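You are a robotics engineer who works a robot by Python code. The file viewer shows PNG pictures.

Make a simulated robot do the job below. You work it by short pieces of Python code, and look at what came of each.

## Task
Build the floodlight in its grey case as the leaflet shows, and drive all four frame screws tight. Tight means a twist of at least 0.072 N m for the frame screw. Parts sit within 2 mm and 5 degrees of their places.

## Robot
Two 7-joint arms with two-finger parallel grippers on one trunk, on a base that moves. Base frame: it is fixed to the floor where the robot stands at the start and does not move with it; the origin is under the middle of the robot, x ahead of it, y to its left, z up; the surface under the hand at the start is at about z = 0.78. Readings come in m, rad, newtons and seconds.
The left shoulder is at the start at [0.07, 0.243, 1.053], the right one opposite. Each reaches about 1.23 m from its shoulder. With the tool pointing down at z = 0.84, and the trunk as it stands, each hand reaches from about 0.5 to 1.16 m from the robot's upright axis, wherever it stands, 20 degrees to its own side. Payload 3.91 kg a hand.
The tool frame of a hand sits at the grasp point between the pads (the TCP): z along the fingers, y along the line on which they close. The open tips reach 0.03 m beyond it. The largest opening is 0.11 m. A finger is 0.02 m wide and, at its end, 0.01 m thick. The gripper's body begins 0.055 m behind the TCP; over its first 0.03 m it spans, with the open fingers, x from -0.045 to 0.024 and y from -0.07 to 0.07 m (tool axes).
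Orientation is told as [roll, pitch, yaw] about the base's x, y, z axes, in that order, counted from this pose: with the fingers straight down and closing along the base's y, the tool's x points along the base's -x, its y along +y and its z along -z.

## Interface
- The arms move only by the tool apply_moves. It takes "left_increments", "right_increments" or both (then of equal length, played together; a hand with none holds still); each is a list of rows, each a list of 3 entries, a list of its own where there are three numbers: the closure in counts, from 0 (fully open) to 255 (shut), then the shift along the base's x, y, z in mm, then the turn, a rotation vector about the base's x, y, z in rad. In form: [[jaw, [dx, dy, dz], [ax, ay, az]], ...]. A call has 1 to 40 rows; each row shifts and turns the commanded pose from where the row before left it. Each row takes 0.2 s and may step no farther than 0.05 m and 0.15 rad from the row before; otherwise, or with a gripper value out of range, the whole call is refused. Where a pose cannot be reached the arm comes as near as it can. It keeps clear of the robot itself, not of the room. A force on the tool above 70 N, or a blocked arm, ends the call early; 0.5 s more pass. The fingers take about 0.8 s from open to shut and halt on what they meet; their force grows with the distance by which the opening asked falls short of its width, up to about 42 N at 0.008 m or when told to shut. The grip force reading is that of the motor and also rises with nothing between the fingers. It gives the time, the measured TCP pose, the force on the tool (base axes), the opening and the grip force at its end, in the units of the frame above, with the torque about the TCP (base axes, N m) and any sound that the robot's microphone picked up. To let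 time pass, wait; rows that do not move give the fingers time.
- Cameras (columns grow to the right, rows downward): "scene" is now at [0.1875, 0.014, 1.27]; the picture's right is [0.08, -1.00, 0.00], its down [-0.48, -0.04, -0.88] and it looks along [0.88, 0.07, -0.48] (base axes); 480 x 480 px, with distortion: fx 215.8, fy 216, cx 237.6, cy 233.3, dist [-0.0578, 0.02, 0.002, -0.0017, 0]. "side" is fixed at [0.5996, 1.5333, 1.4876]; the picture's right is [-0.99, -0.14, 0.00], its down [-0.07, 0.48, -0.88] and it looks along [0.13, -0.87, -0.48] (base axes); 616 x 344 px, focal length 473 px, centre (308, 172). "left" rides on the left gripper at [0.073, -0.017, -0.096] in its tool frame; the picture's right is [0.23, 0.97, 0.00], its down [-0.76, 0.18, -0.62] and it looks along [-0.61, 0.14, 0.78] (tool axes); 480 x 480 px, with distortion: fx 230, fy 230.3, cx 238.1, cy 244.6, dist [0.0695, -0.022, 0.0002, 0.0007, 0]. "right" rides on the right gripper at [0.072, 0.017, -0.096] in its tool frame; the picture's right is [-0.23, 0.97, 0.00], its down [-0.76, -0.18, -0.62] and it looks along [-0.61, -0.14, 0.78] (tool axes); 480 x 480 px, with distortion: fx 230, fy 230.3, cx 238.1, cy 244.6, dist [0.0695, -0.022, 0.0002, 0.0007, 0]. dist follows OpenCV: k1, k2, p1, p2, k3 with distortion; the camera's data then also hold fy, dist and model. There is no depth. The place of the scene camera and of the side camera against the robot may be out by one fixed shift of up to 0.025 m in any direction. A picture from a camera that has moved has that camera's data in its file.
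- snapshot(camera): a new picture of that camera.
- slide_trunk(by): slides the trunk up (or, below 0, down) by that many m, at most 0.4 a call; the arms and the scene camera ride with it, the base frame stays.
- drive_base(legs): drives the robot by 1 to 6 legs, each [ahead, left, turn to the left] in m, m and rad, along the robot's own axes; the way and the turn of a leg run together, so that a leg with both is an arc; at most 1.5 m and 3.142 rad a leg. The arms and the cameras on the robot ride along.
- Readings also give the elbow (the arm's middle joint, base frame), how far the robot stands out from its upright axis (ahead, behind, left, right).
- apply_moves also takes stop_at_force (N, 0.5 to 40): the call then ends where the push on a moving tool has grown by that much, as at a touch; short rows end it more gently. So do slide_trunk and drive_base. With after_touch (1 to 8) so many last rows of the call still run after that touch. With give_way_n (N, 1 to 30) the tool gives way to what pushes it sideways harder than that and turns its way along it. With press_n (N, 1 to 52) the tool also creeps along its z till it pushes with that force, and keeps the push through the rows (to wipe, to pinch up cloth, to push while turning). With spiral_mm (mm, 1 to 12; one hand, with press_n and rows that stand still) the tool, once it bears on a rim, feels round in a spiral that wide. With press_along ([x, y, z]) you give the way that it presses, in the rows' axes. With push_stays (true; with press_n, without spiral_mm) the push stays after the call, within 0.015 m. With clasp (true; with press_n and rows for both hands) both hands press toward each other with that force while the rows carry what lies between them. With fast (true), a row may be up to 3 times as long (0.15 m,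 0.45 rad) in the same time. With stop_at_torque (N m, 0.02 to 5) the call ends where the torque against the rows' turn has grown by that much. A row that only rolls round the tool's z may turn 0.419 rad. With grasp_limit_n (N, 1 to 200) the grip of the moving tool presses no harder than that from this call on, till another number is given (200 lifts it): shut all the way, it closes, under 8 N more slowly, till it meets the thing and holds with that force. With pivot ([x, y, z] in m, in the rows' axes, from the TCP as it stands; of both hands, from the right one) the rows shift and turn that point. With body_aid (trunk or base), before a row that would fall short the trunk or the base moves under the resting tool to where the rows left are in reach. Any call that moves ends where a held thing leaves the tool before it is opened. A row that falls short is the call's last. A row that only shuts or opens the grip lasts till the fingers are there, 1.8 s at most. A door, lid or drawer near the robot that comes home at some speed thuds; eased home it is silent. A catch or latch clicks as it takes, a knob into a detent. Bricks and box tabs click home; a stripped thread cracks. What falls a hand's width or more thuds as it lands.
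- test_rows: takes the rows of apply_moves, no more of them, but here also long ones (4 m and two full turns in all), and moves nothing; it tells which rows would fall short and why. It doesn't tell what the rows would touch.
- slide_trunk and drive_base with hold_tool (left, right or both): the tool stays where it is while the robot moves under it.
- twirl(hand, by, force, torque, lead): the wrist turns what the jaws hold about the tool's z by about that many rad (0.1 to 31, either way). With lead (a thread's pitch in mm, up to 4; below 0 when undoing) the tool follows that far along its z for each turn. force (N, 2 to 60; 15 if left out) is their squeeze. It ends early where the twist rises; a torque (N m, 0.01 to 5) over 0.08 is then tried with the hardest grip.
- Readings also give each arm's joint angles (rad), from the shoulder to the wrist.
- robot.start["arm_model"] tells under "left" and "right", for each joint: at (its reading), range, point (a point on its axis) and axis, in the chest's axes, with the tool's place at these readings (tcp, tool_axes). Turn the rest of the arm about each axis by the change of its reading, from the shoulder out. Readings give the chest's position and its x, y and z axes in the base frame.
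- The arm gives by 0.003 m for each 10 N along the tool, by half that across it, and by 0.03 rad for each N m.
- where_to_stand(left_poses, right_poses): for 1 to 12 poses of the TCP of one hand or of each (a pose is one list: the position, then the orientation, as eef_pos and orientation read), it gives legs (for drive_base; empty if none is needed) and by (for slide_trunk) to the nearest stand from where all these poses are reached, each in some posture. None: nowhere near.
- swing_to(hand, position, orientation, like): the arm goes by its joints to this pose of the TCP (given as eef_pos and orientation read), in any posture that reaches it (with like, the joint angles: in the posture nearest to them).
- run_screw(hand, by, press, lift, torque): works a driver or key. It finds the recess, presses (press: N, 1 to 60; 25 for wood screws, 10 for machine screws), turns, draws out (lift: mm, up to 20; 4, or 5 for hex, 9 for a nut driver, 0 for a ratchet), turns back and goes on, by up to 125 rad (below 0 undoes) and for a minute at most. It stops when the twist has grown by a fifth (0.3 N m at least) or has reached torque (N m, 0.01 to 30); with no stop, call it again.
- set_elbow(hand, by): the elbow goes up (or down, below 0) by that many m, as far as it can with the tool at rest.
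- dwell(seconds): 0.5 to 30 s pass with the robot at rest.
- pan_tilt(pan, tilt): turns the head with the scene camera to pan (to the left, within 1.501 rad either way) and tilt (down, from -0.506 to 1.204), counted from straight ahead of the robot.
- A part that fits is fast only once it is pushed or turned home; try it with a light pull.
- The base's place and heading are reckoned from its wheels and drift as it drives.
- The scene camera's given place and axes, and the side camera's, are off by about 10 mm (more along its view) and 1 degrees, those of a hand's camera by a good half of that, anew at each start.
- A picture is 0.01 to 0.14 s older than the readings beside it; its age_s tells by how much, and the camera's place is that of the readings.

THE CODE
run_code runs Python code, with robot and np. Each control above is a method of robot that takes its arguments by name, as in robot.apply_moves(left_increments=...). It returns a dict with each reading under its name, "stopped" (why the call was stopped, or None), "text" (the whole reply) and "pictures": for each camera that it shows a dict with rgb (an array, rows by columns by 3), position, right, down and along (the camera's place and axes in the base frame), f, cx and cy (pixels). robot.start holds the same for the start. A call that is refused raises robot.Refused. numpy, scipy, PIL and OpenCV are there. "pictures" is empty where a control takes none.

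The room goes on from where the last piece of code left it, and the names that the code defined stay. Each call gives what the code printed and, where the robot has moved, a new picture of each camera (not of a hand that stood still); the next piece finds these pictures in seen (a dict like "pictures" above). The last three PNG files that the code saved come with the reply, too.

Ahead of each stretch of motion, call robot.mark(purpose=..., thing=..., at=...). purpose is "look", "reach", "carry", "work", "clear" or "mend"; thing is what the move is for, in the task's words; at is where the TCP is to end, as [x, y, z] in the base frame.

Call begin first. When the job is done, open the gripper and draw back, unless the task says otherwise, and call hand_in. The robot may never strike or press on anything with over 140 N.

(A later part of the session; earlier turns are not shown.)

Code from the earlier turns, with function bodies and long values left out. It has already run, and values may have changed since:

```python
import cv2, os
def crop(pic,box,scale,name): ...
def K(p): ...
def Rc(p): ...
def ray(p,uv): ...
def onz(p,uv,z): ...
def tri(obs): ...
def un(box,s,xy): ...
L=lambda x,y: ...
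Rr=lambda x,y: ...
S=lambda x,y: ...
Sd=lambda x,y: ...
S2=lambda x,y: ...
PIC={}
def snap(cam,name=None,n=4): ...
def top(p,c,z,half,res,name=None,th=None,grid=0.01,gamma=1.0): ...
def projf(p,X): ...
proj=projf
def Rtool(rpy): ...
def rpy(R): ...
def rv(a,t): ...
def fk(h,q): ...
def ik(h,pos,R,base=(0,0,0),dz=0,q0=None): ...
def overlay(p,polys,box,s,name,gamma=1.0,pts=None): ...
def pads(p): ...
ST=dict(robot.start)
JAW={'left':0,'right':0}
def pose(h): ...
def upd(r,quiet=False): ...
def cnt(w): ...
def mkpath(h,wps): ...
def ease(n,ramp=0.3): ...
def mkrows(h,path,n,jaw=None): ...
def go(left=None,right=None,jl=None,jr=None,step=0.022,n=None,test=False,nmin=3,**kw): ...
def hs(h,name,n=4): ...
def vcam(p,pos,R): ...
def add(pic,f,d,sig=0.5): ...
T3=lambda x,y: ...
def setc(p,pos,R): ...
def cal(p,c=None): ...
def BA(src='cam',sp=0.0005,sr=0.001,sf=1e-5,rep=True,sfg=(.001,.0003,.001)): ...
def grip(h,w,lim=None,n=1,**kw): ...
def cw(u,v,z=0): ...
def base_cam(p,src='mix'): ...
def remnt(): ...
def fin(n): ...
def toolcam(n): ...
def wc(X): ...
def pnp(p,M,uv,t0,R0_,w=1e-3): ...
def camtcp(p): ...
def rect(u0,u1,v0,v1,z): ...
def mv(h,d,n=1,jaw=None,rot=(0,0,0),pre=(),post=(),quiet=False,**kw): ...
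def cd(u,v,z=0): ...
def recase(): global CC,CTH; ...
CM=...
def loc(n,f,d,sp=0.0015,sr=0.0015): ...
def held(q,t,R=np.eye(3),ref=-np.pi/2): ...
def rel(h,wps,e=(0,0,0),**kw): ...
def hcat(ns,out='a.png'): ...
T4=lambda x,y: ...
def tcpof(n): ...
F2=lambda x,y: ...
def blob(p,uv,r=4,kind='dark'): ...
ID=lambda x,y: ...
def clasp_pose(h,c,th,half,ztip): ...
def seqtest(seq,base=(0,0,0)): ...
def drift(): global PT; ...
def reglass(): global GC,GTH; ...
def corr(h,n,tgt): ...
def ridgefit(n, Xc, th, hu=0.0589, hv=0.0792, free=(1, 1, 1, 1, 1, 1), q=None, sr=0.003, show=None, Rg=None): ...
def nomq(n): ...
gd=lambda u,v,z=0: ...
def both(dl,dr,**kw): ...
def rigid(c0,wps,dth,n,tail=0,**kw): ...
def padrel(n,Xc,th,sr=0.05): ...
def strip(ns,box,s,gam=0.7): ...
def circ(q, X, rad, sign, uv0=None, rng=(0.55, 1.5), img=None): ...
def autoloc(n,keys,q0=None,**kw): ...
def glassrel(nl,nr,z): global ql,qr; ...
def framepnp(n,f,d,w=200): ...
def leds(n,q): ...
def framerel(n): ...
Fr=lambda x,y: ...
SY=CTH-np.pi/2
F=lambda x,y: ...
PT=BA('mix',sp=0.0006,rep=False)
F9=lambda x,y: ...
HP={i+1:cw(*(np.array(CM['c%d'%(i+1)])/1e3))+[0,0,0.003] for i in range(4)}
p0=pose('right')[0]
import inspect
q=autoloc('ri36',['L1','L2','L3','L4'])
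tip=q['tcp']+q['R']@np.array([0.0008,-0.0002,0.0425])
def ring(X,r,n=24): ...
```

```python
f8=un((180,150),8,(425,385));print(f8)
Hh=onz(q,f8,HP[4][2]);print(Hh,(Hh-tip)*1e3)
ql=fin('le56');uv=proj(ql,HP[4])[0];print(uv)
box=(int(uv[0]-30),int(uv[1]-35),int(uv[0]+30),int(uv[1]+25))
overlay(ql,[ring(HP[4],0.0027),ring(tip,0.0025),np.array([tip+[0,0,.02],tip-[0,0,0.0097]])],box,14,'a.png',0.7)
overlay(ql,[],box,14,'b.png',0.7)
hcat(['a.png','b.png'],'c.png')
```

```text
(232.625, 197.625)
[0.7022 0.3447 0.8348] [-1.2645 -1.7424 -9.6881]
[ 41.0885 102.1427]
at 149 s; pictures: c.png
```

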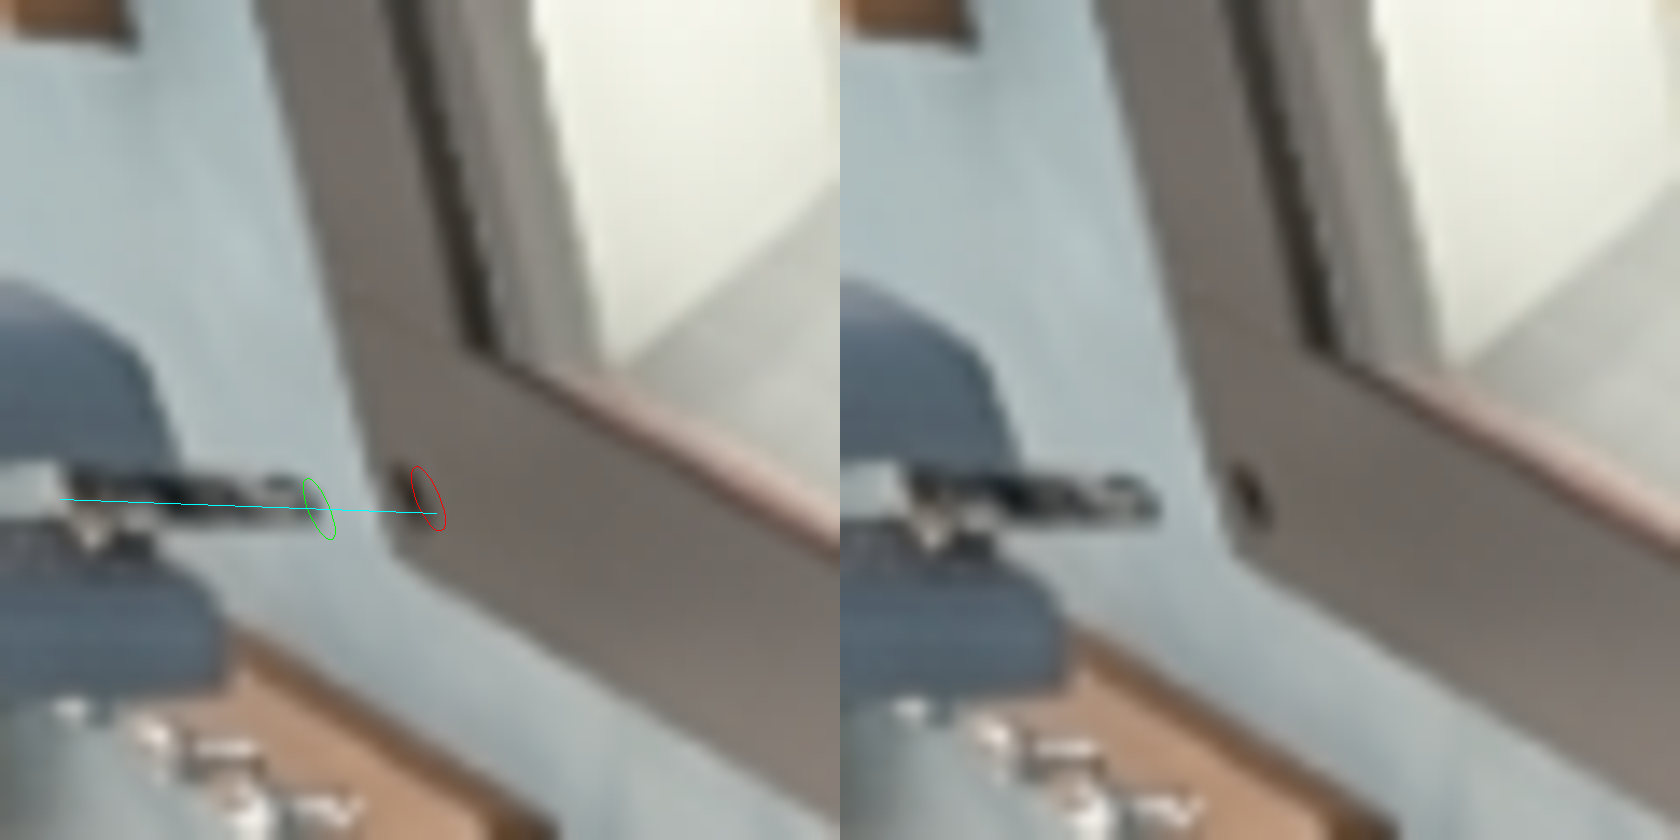

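```python
robot.mark(purpose='carry',thing='frame screw 1',at=[0.7021,0.3457,0.874])
mv('right',[-0.9,-0.9,-7],3)
hs('right','ri37');hs('left','le57')
def two(nr,nl,k,boxr=(200,170,270,240)):
    ql=fin(nl);uv=proj(ql,HP[k])[0];box=(int(uv[0]-25),int(uv[1]-25),int(uv[0]+25),int(uv[1]+25))
    overlay(ql,[],box,16.8,'b.png',0.7)
    overlay(toolcam(nr),[np.array([[0,0,0.024],[0,0,0.0425]])],boxr,12,'a.png',0.7)
    hcat(['a.png','b.png'],'c.png')
two('ri37','le57',4)
```

```text
time: 149.6 | left_eef_pos: [0.7366, 0.7246, 0.9157] | left_orientation: [-0.599, 0.002, -0.182] | left_ft_force: [-0.2, -0.4, -0.5] | left_ft_torque: [-0.03, 0.0, 0.03] | left_width: 0.0605 | left_grasp_force: 0.1 | right_eef_pos: [0.7034, 0.3455, 0.8794] | right_orientation: [0.004, -0.003, -1.76] | right_ft_force: [0.1, -0.2, -1.0] | right_ft_torque: [-0.01, -0.02, 0.01] | right_width: 0.0078 | right_grasp_force: 29.4
at 150 s; pictures: scene, right, side, c.png
```

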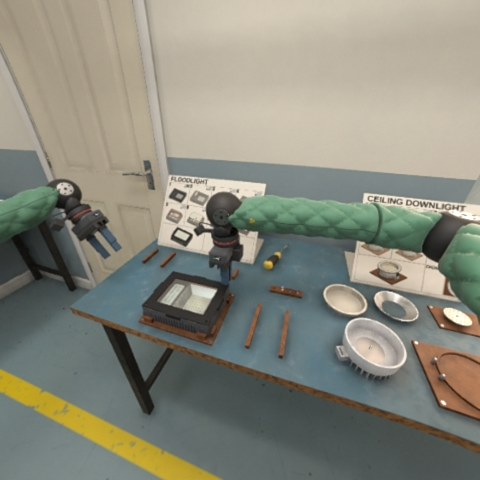

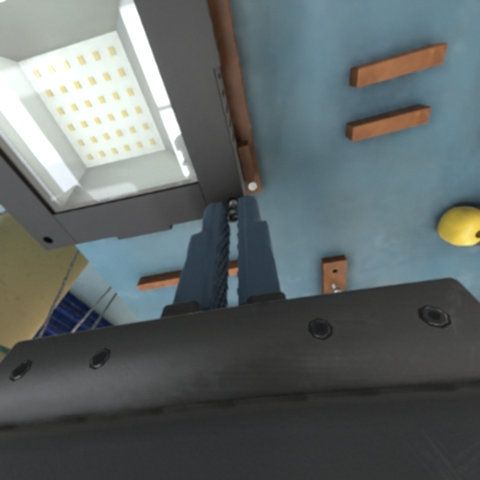

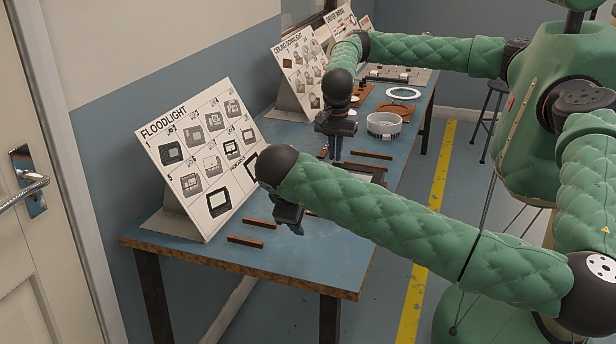

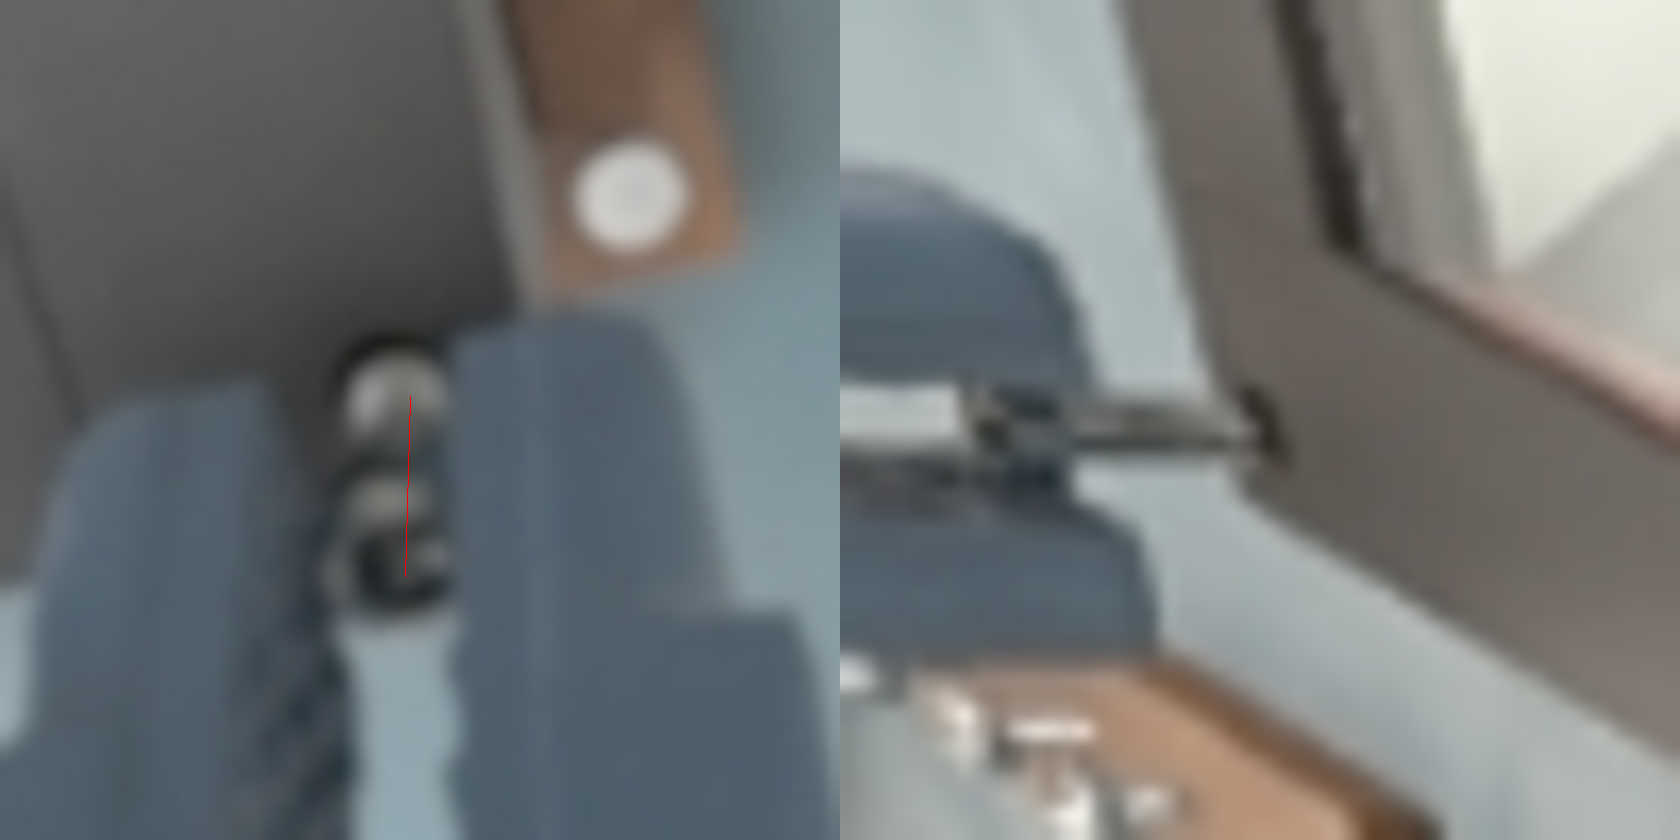

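```python
mv('right',[0,0,-10],12,pre=[[-0.5,0,-0.6]],stop_at_force=3)
print(ST['stopped'])
hs('right','ri38');hs('left','le58');two('ri38','le58',4)
```

```text
time: 152.5 | left_eef_pos: [0.7365, 0.7246, 0.9158] | left_orientation: [-0.599, 0.002, -0.182] | left_ft_force: [0.0, 0.1, -0.7] | left_ft_torque: [-0.03, 0.0, 0.01] | left_width: 0.0605 | left_grasp_force: 0.1 | right_eef_pos: [0.7014, 0.3446, 0.8699] | right_orientation: [0.004, -0.003, -1.76] | right_ft_force: [-0.9, 0.4, -0.4] | right_ft_torque: [0.02, -0.01, -0.01] | right_width: 0.0078 | right_grasp_force: 30.0
None
at 152 s; pictures: scene, right, side, c.png
```

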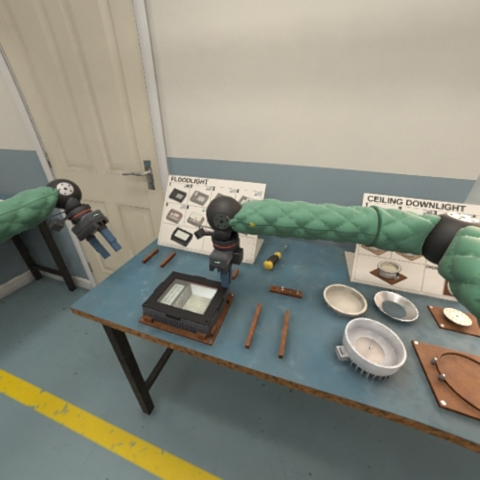

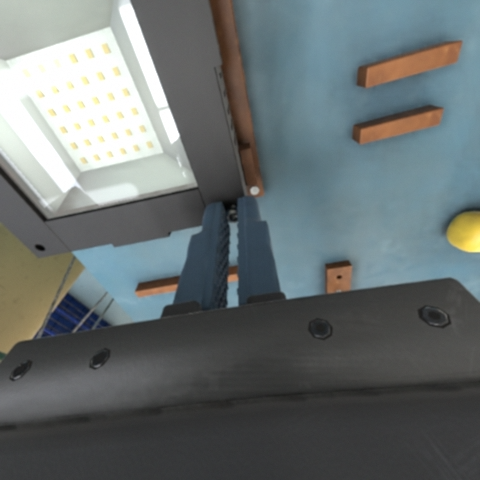

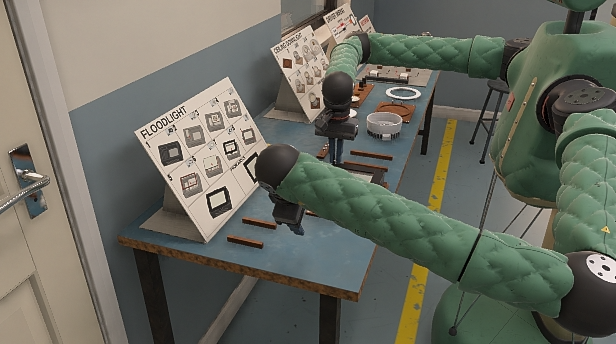

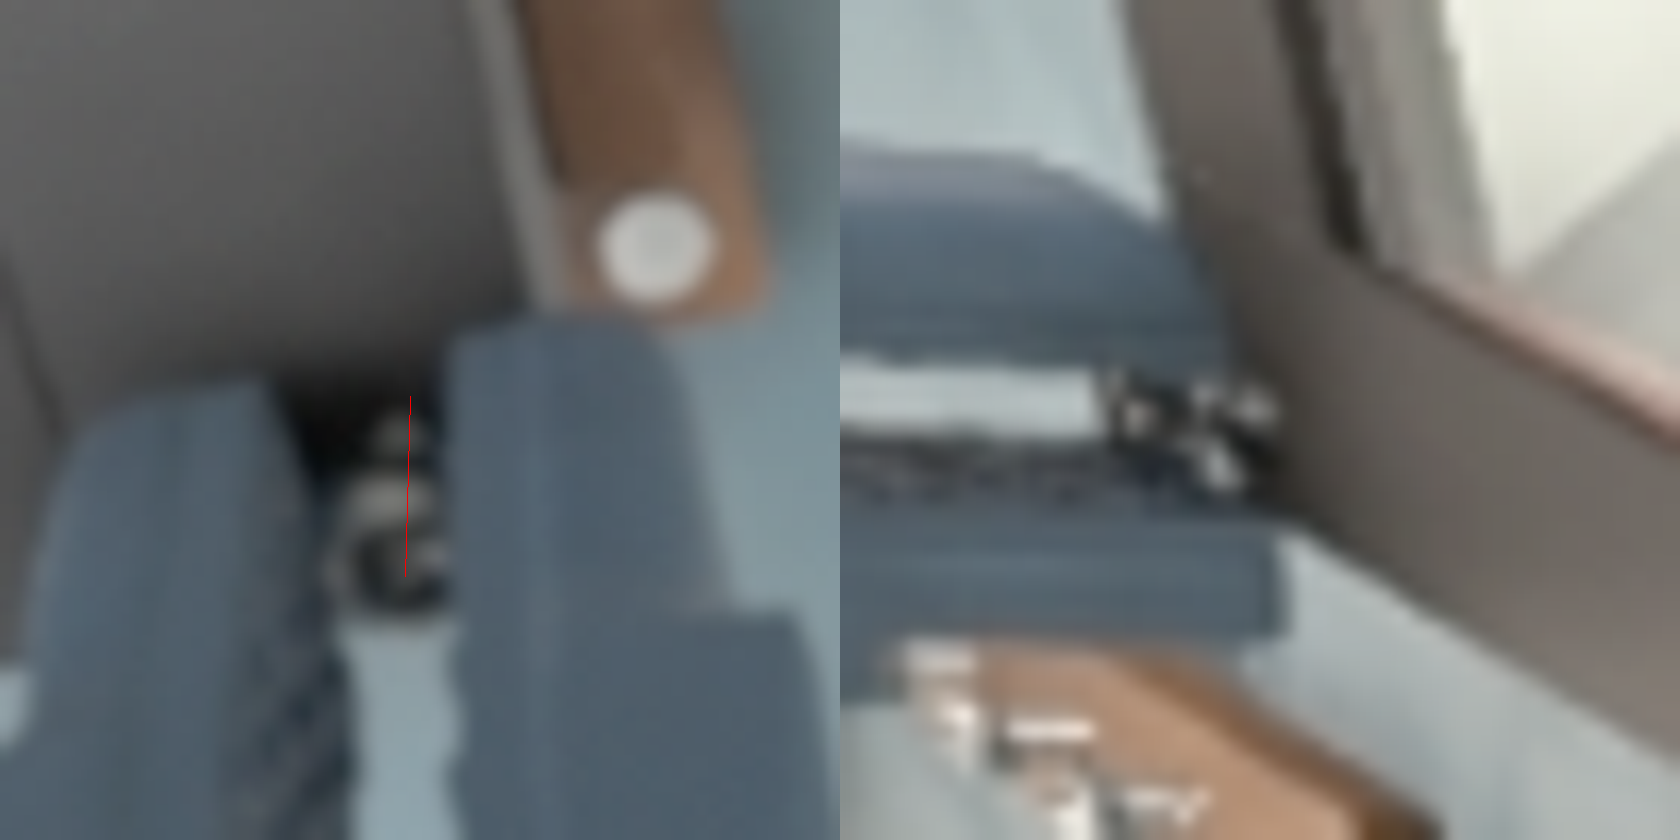

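```python
mv('right',[0,0.3,-5.5],8,stop_at_force=2.5)
print(ST['stopped'])
hs('right','ri39');hs('left','le59');two('ri39','le59',4)
```

```text
time: 153.7 | left_eef_pos: [0.7366, 0.7246, 0.9158] | left_orientation: [-0.599, 0.002, -0.182] | left_ft_force: [0.1, 0.5, 0.7] | left_ft_torque: [-0.01, 0.01, -0.03] | left_width: 0.0605 | left_grasp_force: 0.1 | right_eef_pos: [0.7018, 0.3469, 0.8661] | right_orientation: [0.004, -0.003, -1.76] | right_ft_force: [-0.3, 1.7, -1.7] | right_ft_torque: [0.0, 0.05, -0.02] | right_width: 0.0078 | right_grasp_force: 29.6 | stopped in row 4 (right hand): the force on the tool changed by as much as was asked; the commanded pose now lies on the row's line, as far along as the tool got
stopped in row 4 (right hand): the force on the tool changed by as much as was asked; the commanded pose now lies on the row's line, as far along as the tool got
at 154 s; pictures: scene, side, c.png
```

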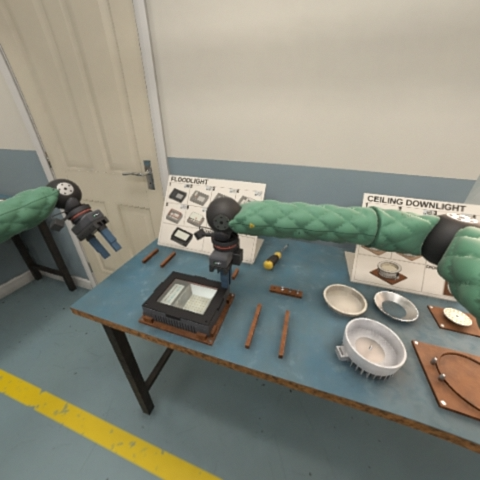

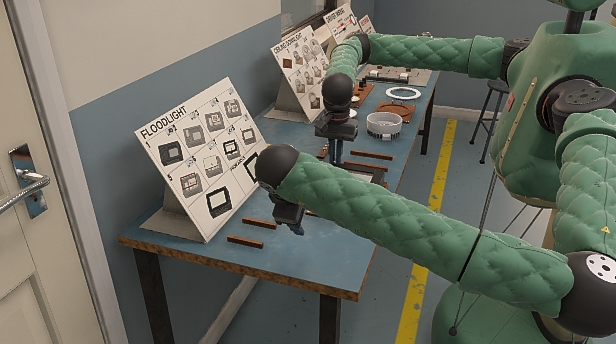

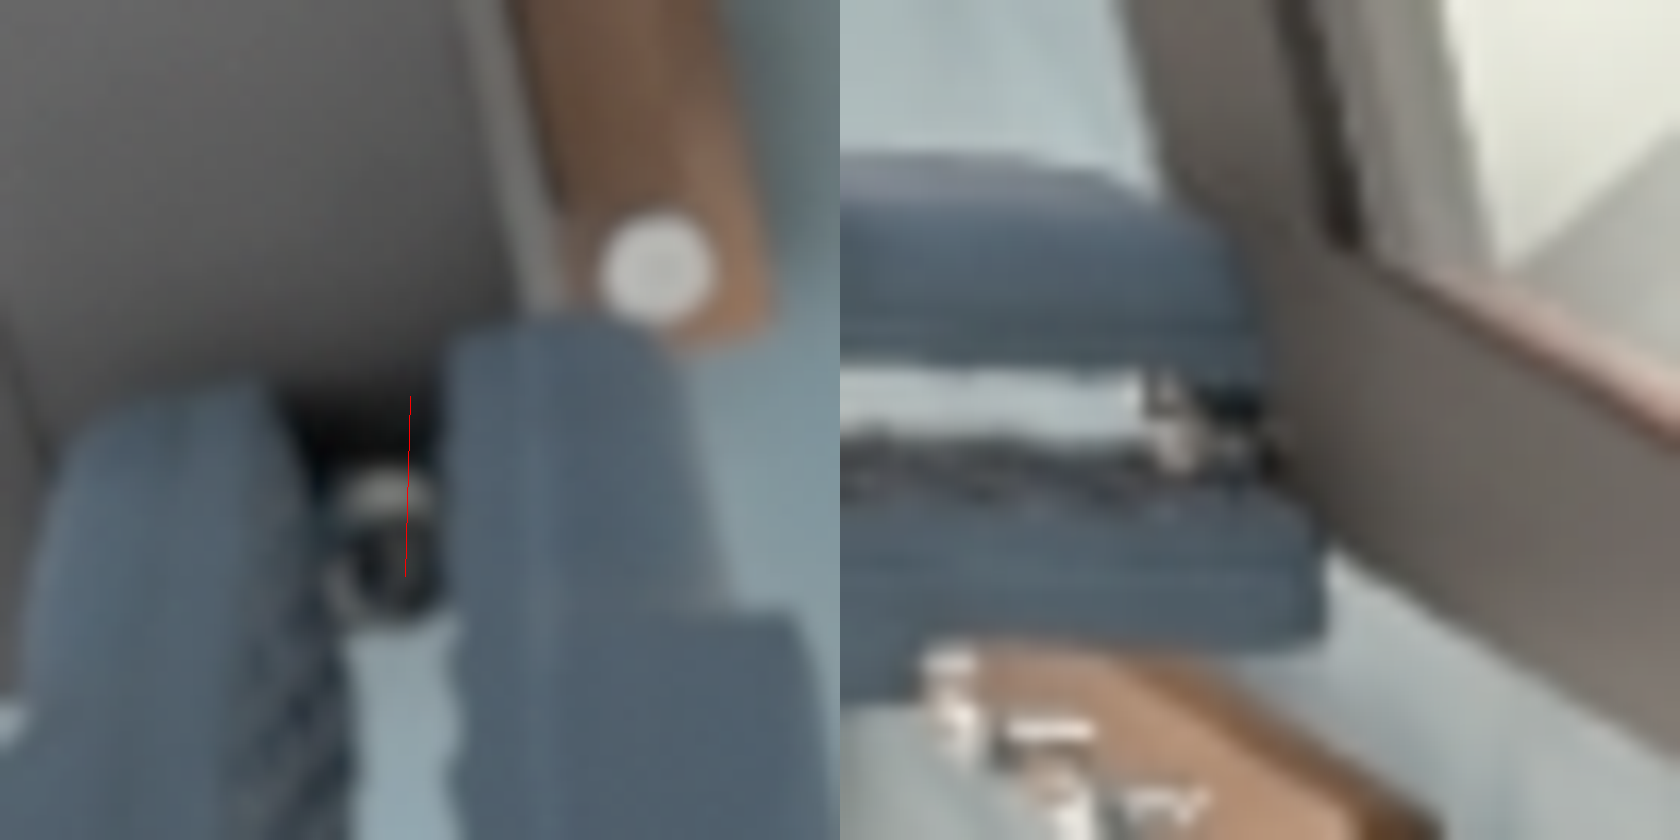

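```python
p0,_=pose('right')
robot.mark(purpose='clear',thing='frame screw 1',at=(p0+[0,0,0.02]).tolist())
grip('right',0.02)
hs('right','ri40');hs('left','le60')
tg=PT['s3']+[0,0,0.0255]
robot.mark(purpose='reach',thing='frame screw 2',at=tg.tolist())
e=[0,0,SY]
go(right=[(p0+[0,0,0.018],e),(p0+[0.005,-0.03,0.03],e),(tg+[0,0.012,0.045],e),(tg+[0,0,0.022],e),(tg+[0,0,0.008],e)])
hs('right','ri41');hs('left','le61')
two('ri40','le61',4)
overlay(toolcam('ri41'),[],(190,160,280,280),8,'d.png',0.7,pts=[[0,0,0.0255],[0,0,0.0335]])
```

```text
time: 154.2 | left_eef_pos: [0.7365, 0.7244, 0.916] | left_orientation: [-0.599, 0.002, -0.182] | left_ft_force: [1.1, 0.3, 0.1] | left_mean force: [-0.06, 0.28, -0.08] | left_ft_torque: [0.02, 0.02, 0.01] | left_width: 0.0605 | left_grasp_force: 0.1 | right_eef_pos: [0.7005, 0.3438, 0.8667] | right_orientation: [0.004, -0.005, -1.76] | right_ft_force: [0.7, -0.4, 0.5] | right_mean force: [-0.31, 0.52, -0.9] | right_ft_torque: [0.0, -0.03, 0.04] | right_width: 0.0199 | right_grasp_force: 0.0
time: 156.7 | left_eef_pos: [0.7368, 0.7244, 0.9157] | left_orientation: [-0.599, 0.002, -0.182] | left_ft_force: [-0.3, -0.1, 0.2] | left_ft_torque: [-0.01, 0.0, 0.04] | left_width: 0.0605 | left_grasp_force: 0.1 | right_eef_pos: [0.7558, 0.1777, 0.833] | right_orientation: [-0.002, 0.003, -1.759] | right_ft_force: [-0.2, -0.2, -0.9] | right_ft_torque: [-0.01, -0.01, 0.0] | right_width: 0.0199 | right_grasp_force: 0.0
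at 157 s; pictures: scene, right, side, c.png, d.png
```

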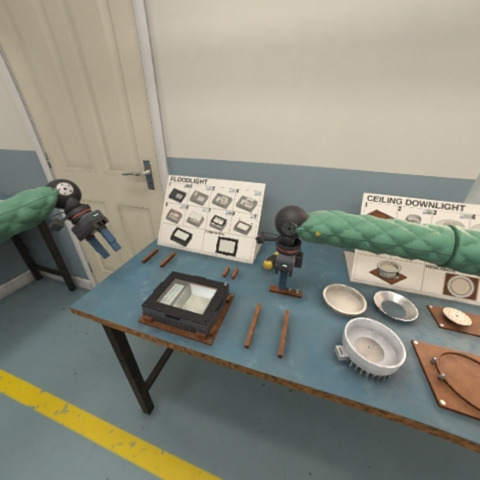

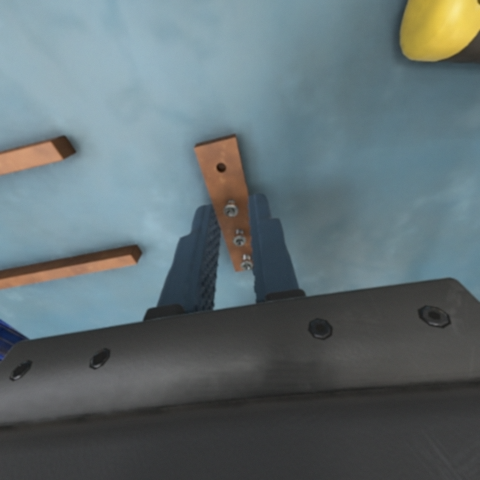

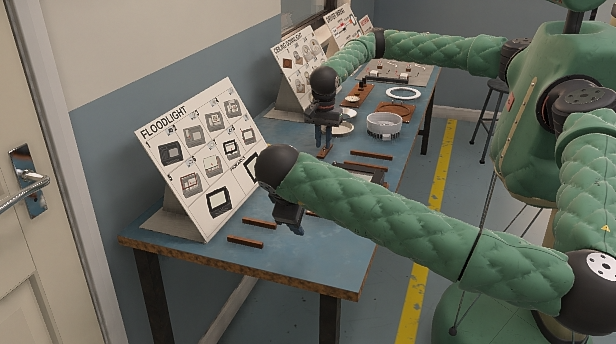

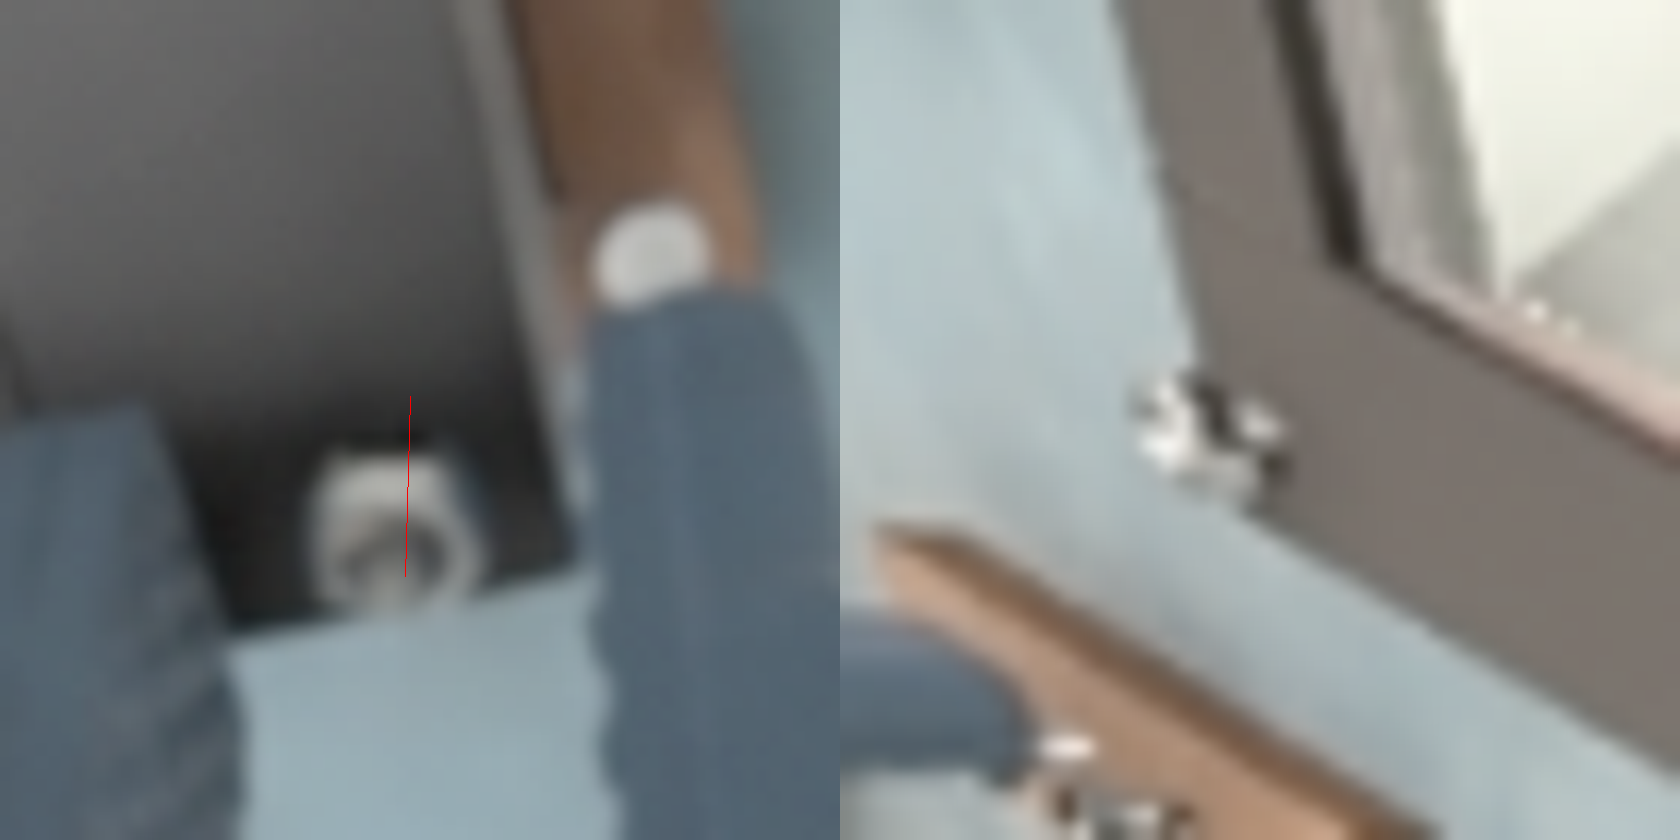

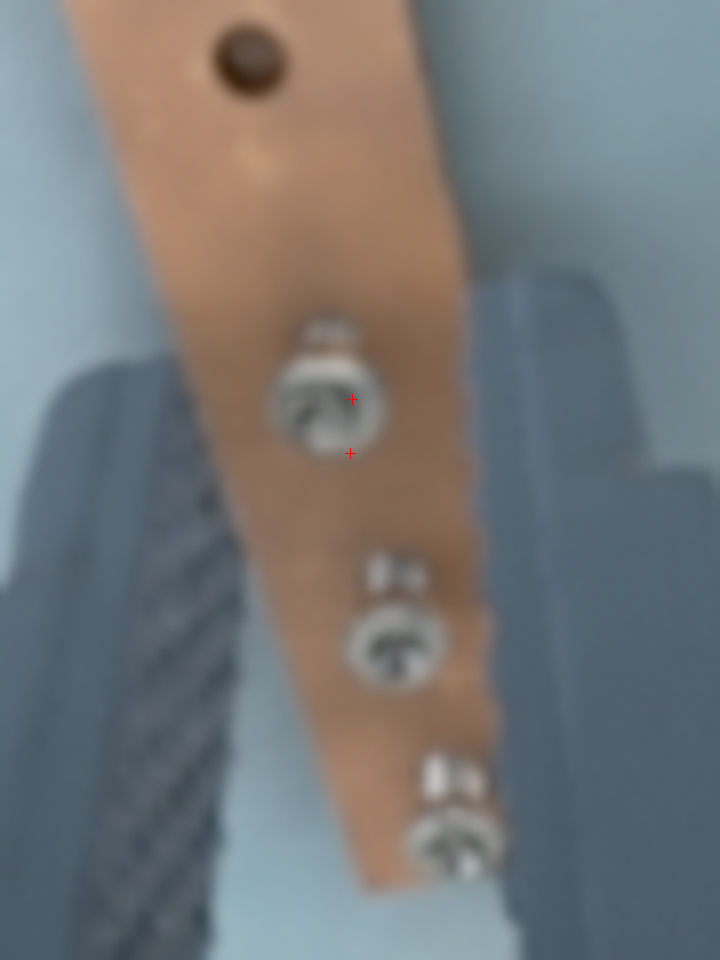

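```python
def headw(n,xy,z=0.7994,org=(190,160),s=8):
    q=nomq(n);X=onz(q,un(org,s,xy),z);print('world',X,'tool',(q['R'].T@(X-q['tcp'])*1e3).round(1),'tcp',q['tcp']);return X
X=headw('ri41',(329,405));print(PT['s3'])
X2=headw('ri41',(396,645));print(PT['s2'])
X1=headw('ri41',(454,843));print(PT['s1'])
headw('ri40',(397,538),z=0.8415,org=(200,170),s=12)
for n in ['ri36','ri37','ri38','ri39','ri40']: print(n,nomq(n)['tcp'],PIC[n]['tcp'])
```

```text
world [0.7539 0.1773 0.7994] tool [-0.2 -1.9 33.8] tcp [0.7558 0.177  0.8332]
[0.7543 0.177  0.7994]
world [0.7492 0.1537 0.7994] tool [-24.3  -2.1  33.7] tcp [0.7558 0.177  0.8332]
[0.7499 0.1534 0.7994]
world [0.7449 0.1302 0.7994] tool [-48.2  -2.   33.6] tcp [0.7558 0.177  0.8332]
[0.7457 0.1297 0.7992]
world [0.7009 0.3453 0.8415] tool [ 0.8 -0.3 26.3] tcp [0.7009 0.3445 0.8678]
ri36 [0.7028 0.3471 0.8871] [0.703  0.3466 0.8872]
ri37 [0.7032 0.3451 0.8792] [0.7034 0.3455 0.8794]
ri38 [0.7015 0.3439 0.869 ] [0.7014 0.3446 0.8699]
ri39 [0.7015 0.3459 0.8654] [0.7018 0.3469 0.8661]
ri40 [0.7009 0.3445 0.8678] [0.7005 0.3438 0.8667]
at 157 s; pictures: none, as the robot has not moved
```

```python
mv('right',[-0.6,0.1,-7.8],3)
hs('right','ri42')
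overlay(toolcam('ri42'),[],(190,160,280,280),8,'d.png',0.7,pts=[[0,0,0.0255]])
```

```text
time: 157.8 | left_eef_pos: [0.7366, 0.7245, 0.9159] | left_orientation: [-0.599, 0.002, -0.182] | left_ft_force: [0.3, 0.6, -0.2] | left_ft_torque: [0.0, 0.03, 0.02] | left_width: 0.0605 | left_grasp_force: 0.2 | right_eef_pos: [0.7563, 0.1784, 0.8263] | right_orientation: [0.0, 0.003, -1.759] | right_ft_force: [0.7, 0.7, -0.3] | right_ft_torque: [-0.03, 0.02, -0.04] | right_width: 0.0199 | right_grasp_force: 0.2
at 158 s; pictures: scene, right, side, d.png
```

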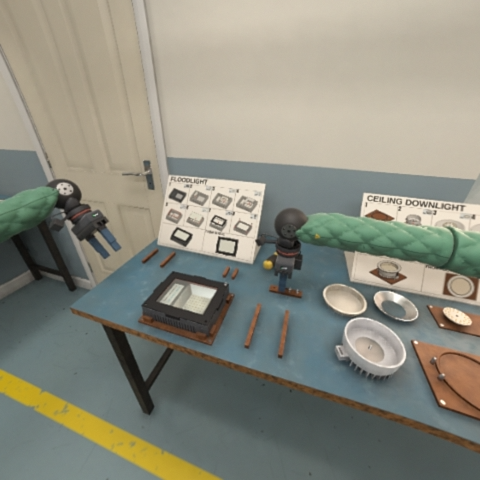

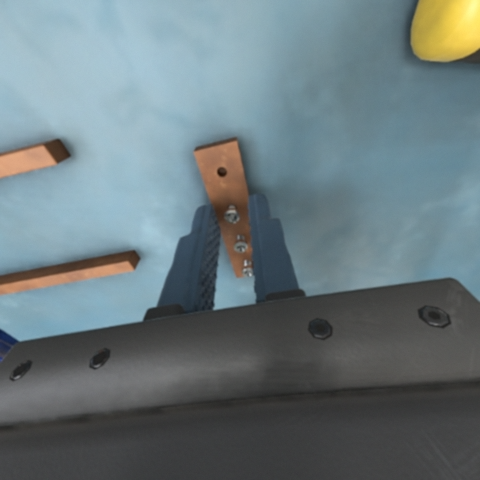

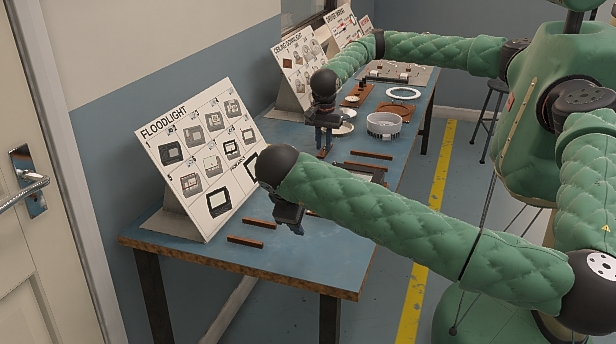

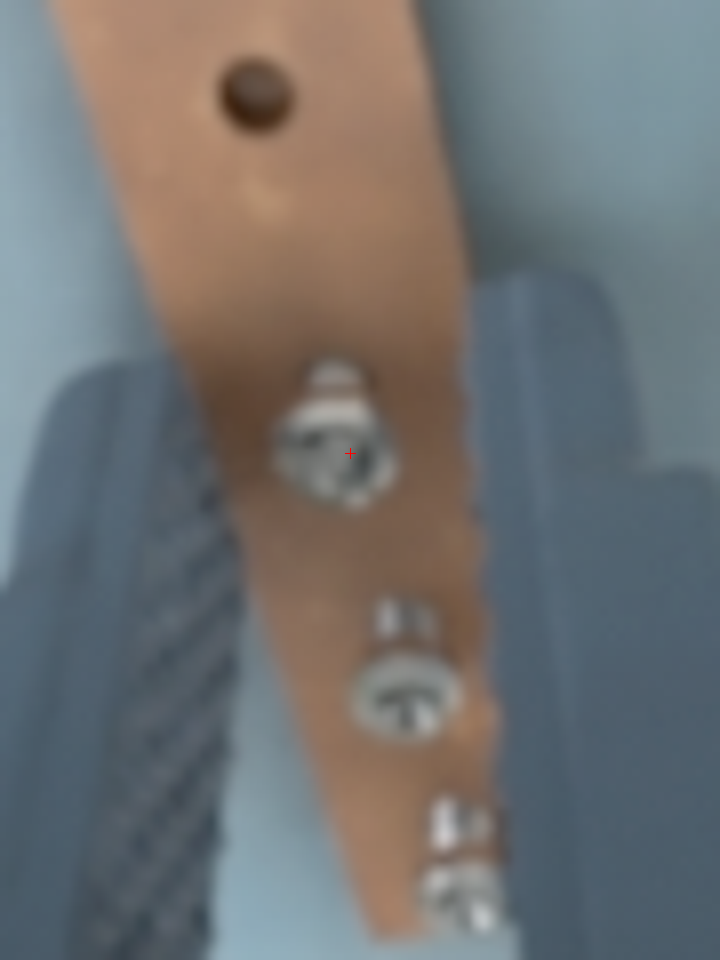

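```python
r=robot.apply_moves(right_increments=[[cnt(0.016),[-0.6,0,0],[0,0,0]],[255,[0,0,0],[0,0,0]]]);JAW['right']=255;upd(r)
robot.mark(purpose='carry',thing='frame screw 2',at=(HP[2]+[0,0,0.032]).tolist())
assert 0.006<ST['right_width']<0.010
mv('right',[0,0,18],3)
hs('right','ri43')
overlay(toolcam('ri43'),[np.array([[0,0,0.024],[0,0,0.0425]])],(200,170,270,240),12,'d.png',0.7)
p0,_=pose('right');tg=HP[2]+[0,0,0.0425+0.006]
W=[(p0+[0,0.005,0.03],e),(np.array([0.72,0.26,0.905]),e),(tg+[0.01,-0.03,0.02],e),(tg,e)]
go(right=W,test=True)
ql=fin('le61');print({k:proj(ql,HP[k])[0] for k in HP})
crop(PIC['le61'],(0,0,480,300),3,'a.png')
```

```text
time: 158.9 | left_eef_pos: [0.7366, 0.7245, 0.9158] | left_orientation: [-0.599, 0.002, -0.182] | left_ft_force: [-0.1, -0.2, 0.4] | left_ft_torque: [0.02, 0.0, 0.02] | left_width: 0.0605 | left_grasp_force: 0.0 | right_eef_pos: [0.7563, 0.1786, 0.826] | right_orientation: [-0.003, 0.0, -1.758] | right_ft_force: [0.4, 0.7, -0.3] | right_ft_torque: [0.01, -0.01, 0.0] | right_width: 0.0083 | right_grasp_force: 18.2
time: 160.0 | left_eef_pos: [0.7366, 0.7245, 0.9158] | left_orientation: [-0.599, 0.002, -0.182] | left_ft_force: [0.4, 0.1, 0.2] | left_ft_torque: [0.02, -0.01, -0.01] | left_width: 0.0605 | left_grasp_force: 0.2 | right_eef_pos: [0.7537, 0.1784, 0.8424] | right_orientation: [-0.003, 0.0, -1.758] | right_ft_force: [-0.9, 0.1, -0.4] | right_ft_torque: [0.0, -0.02, 0.03] | right_width: 0.0083 | right_grasp_force: 17.6
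20 [(np.float64(33.6), np.float64(0.001))] every row is in reach
{1: array([ 10.0313, -38.287 ]), 2: array([112.7546, -13.6666]), 3: array([124.3015, 151.6599]), 4: array([ 40.8858, 101.9367])}
at 160 s; pictures: scene, right, side, d.png, a.png
```

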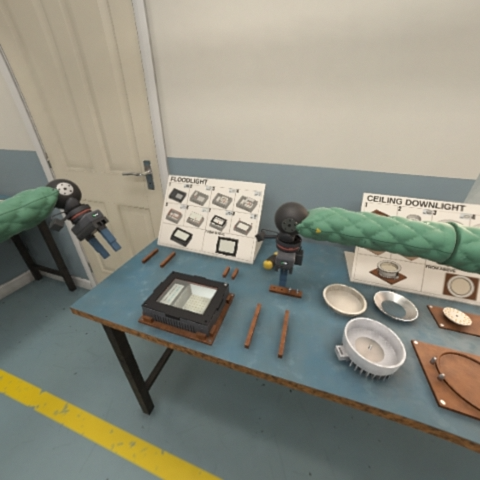

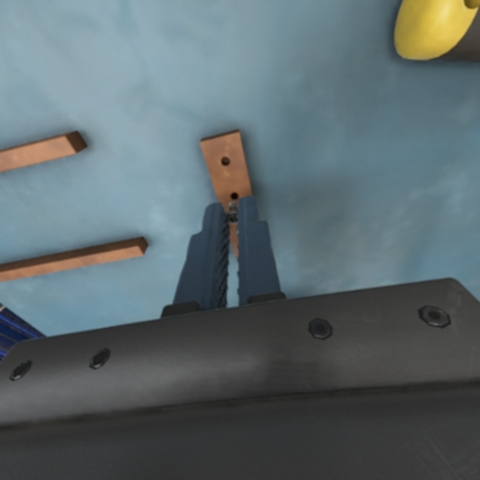

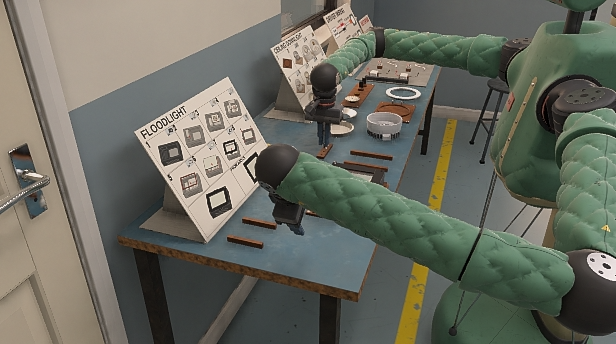

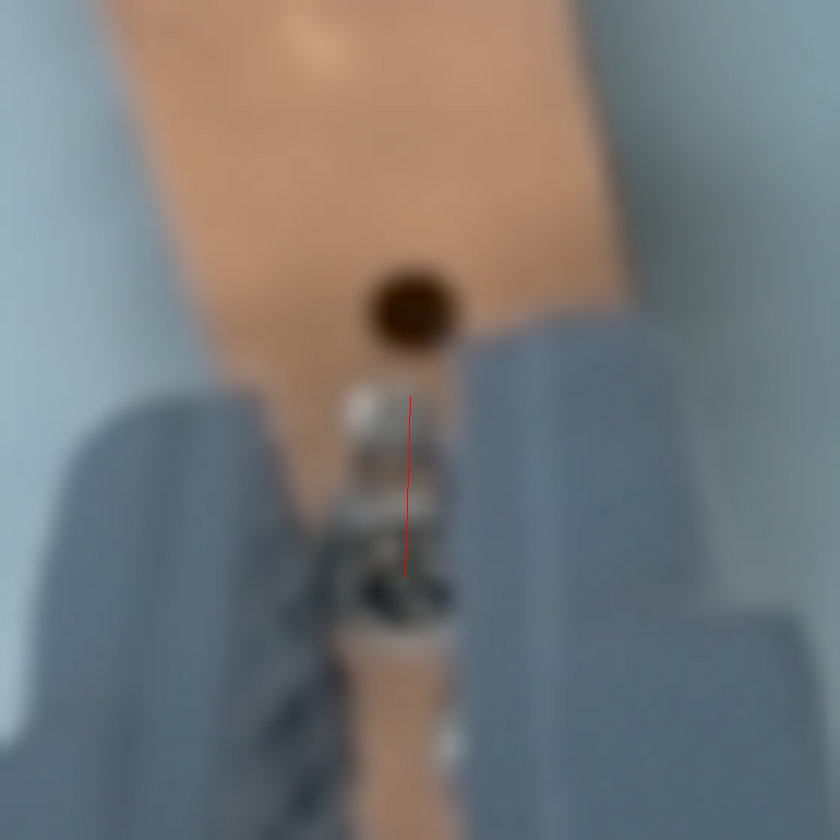

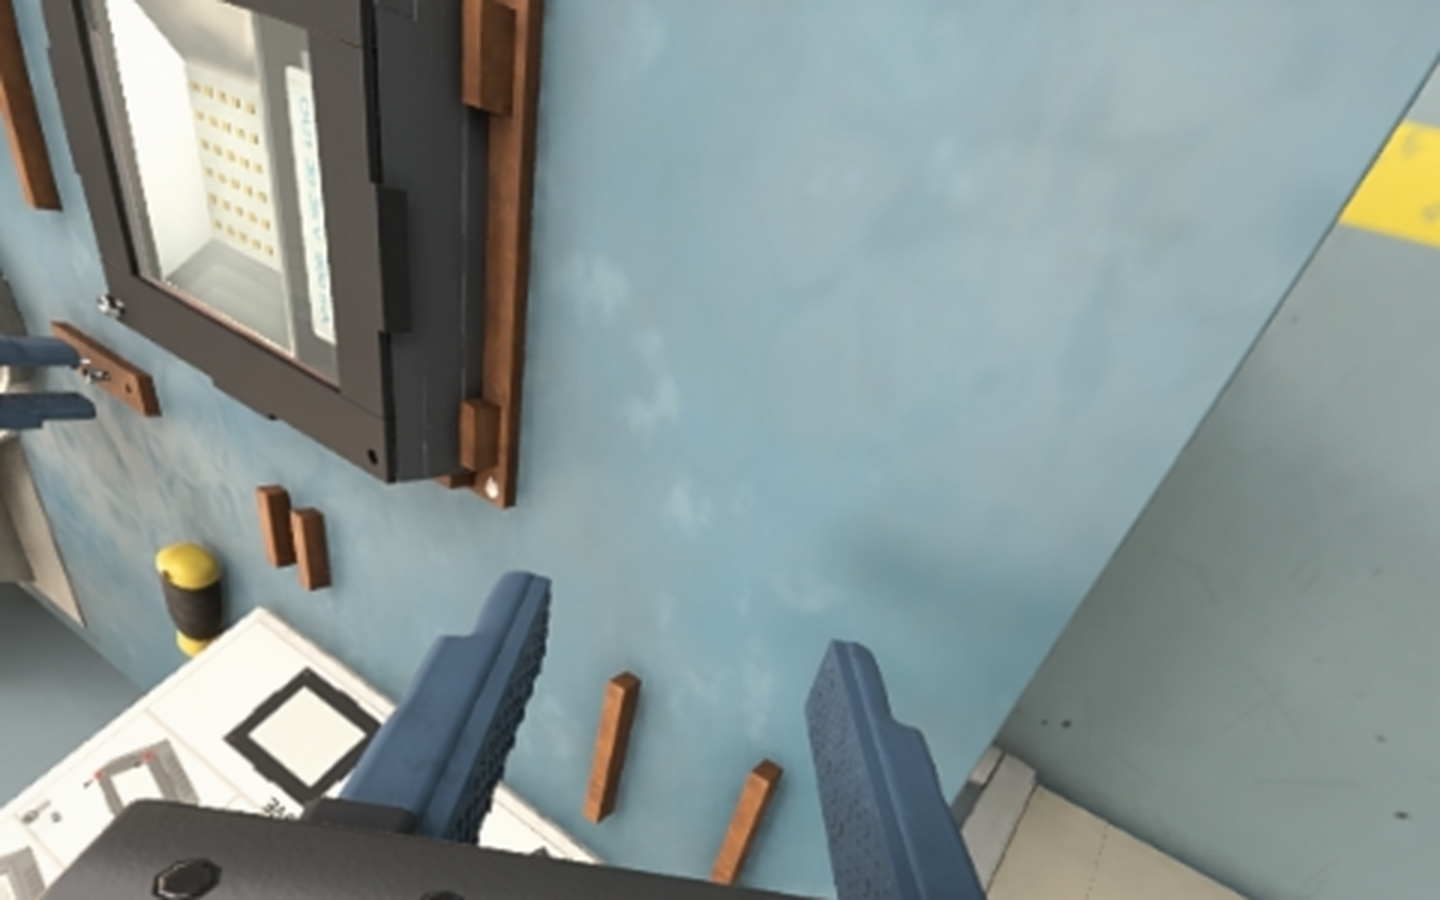

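```python
tg=HP[2]+[-0.0005,0.0003,0.0425+0.005]
W=[(p0+[0,0.005,0.03],e),(np.array([0.72,0.26,0.905]),e),(tg+[0.01,-0.03,0.021],e),(tg+[0,0,0.008],e),(tg,e)]
go(right=W)
hs('right','ri44')
overlay(toolcam('ri44'),[np.array([[0,0,0.024],[0,0,0.0425]])],(200,170,270,240),12,'d.png',0.6,pts=[[0,0,0.0475]])
```

```text
time: 164.3 | left_eef_pos: [0.7365, 0.7245, 0.9159] | left_orientation: [-0.599, 0.002, -0.182] | left_ft_force: [0.5, -1.1, 0.0] | left_ft_torque: [0.0, -0.01, 0.0] | left_width: 0.0605 | left_grasp_force: 0.0 | right_eef_pos: [0.6018, 0.5412, 0.8832] | right_orientation: [0.003, 0.007, -1.759] | right_ft_force: [0.0, 0.4, -0.8] | right_ft_torque: [-0.01, -0.01, 0.0] | right_width: 0.0083 | right_grasp_force: 18.2
at 164 s; pictures: scene, right, side, d.png
```

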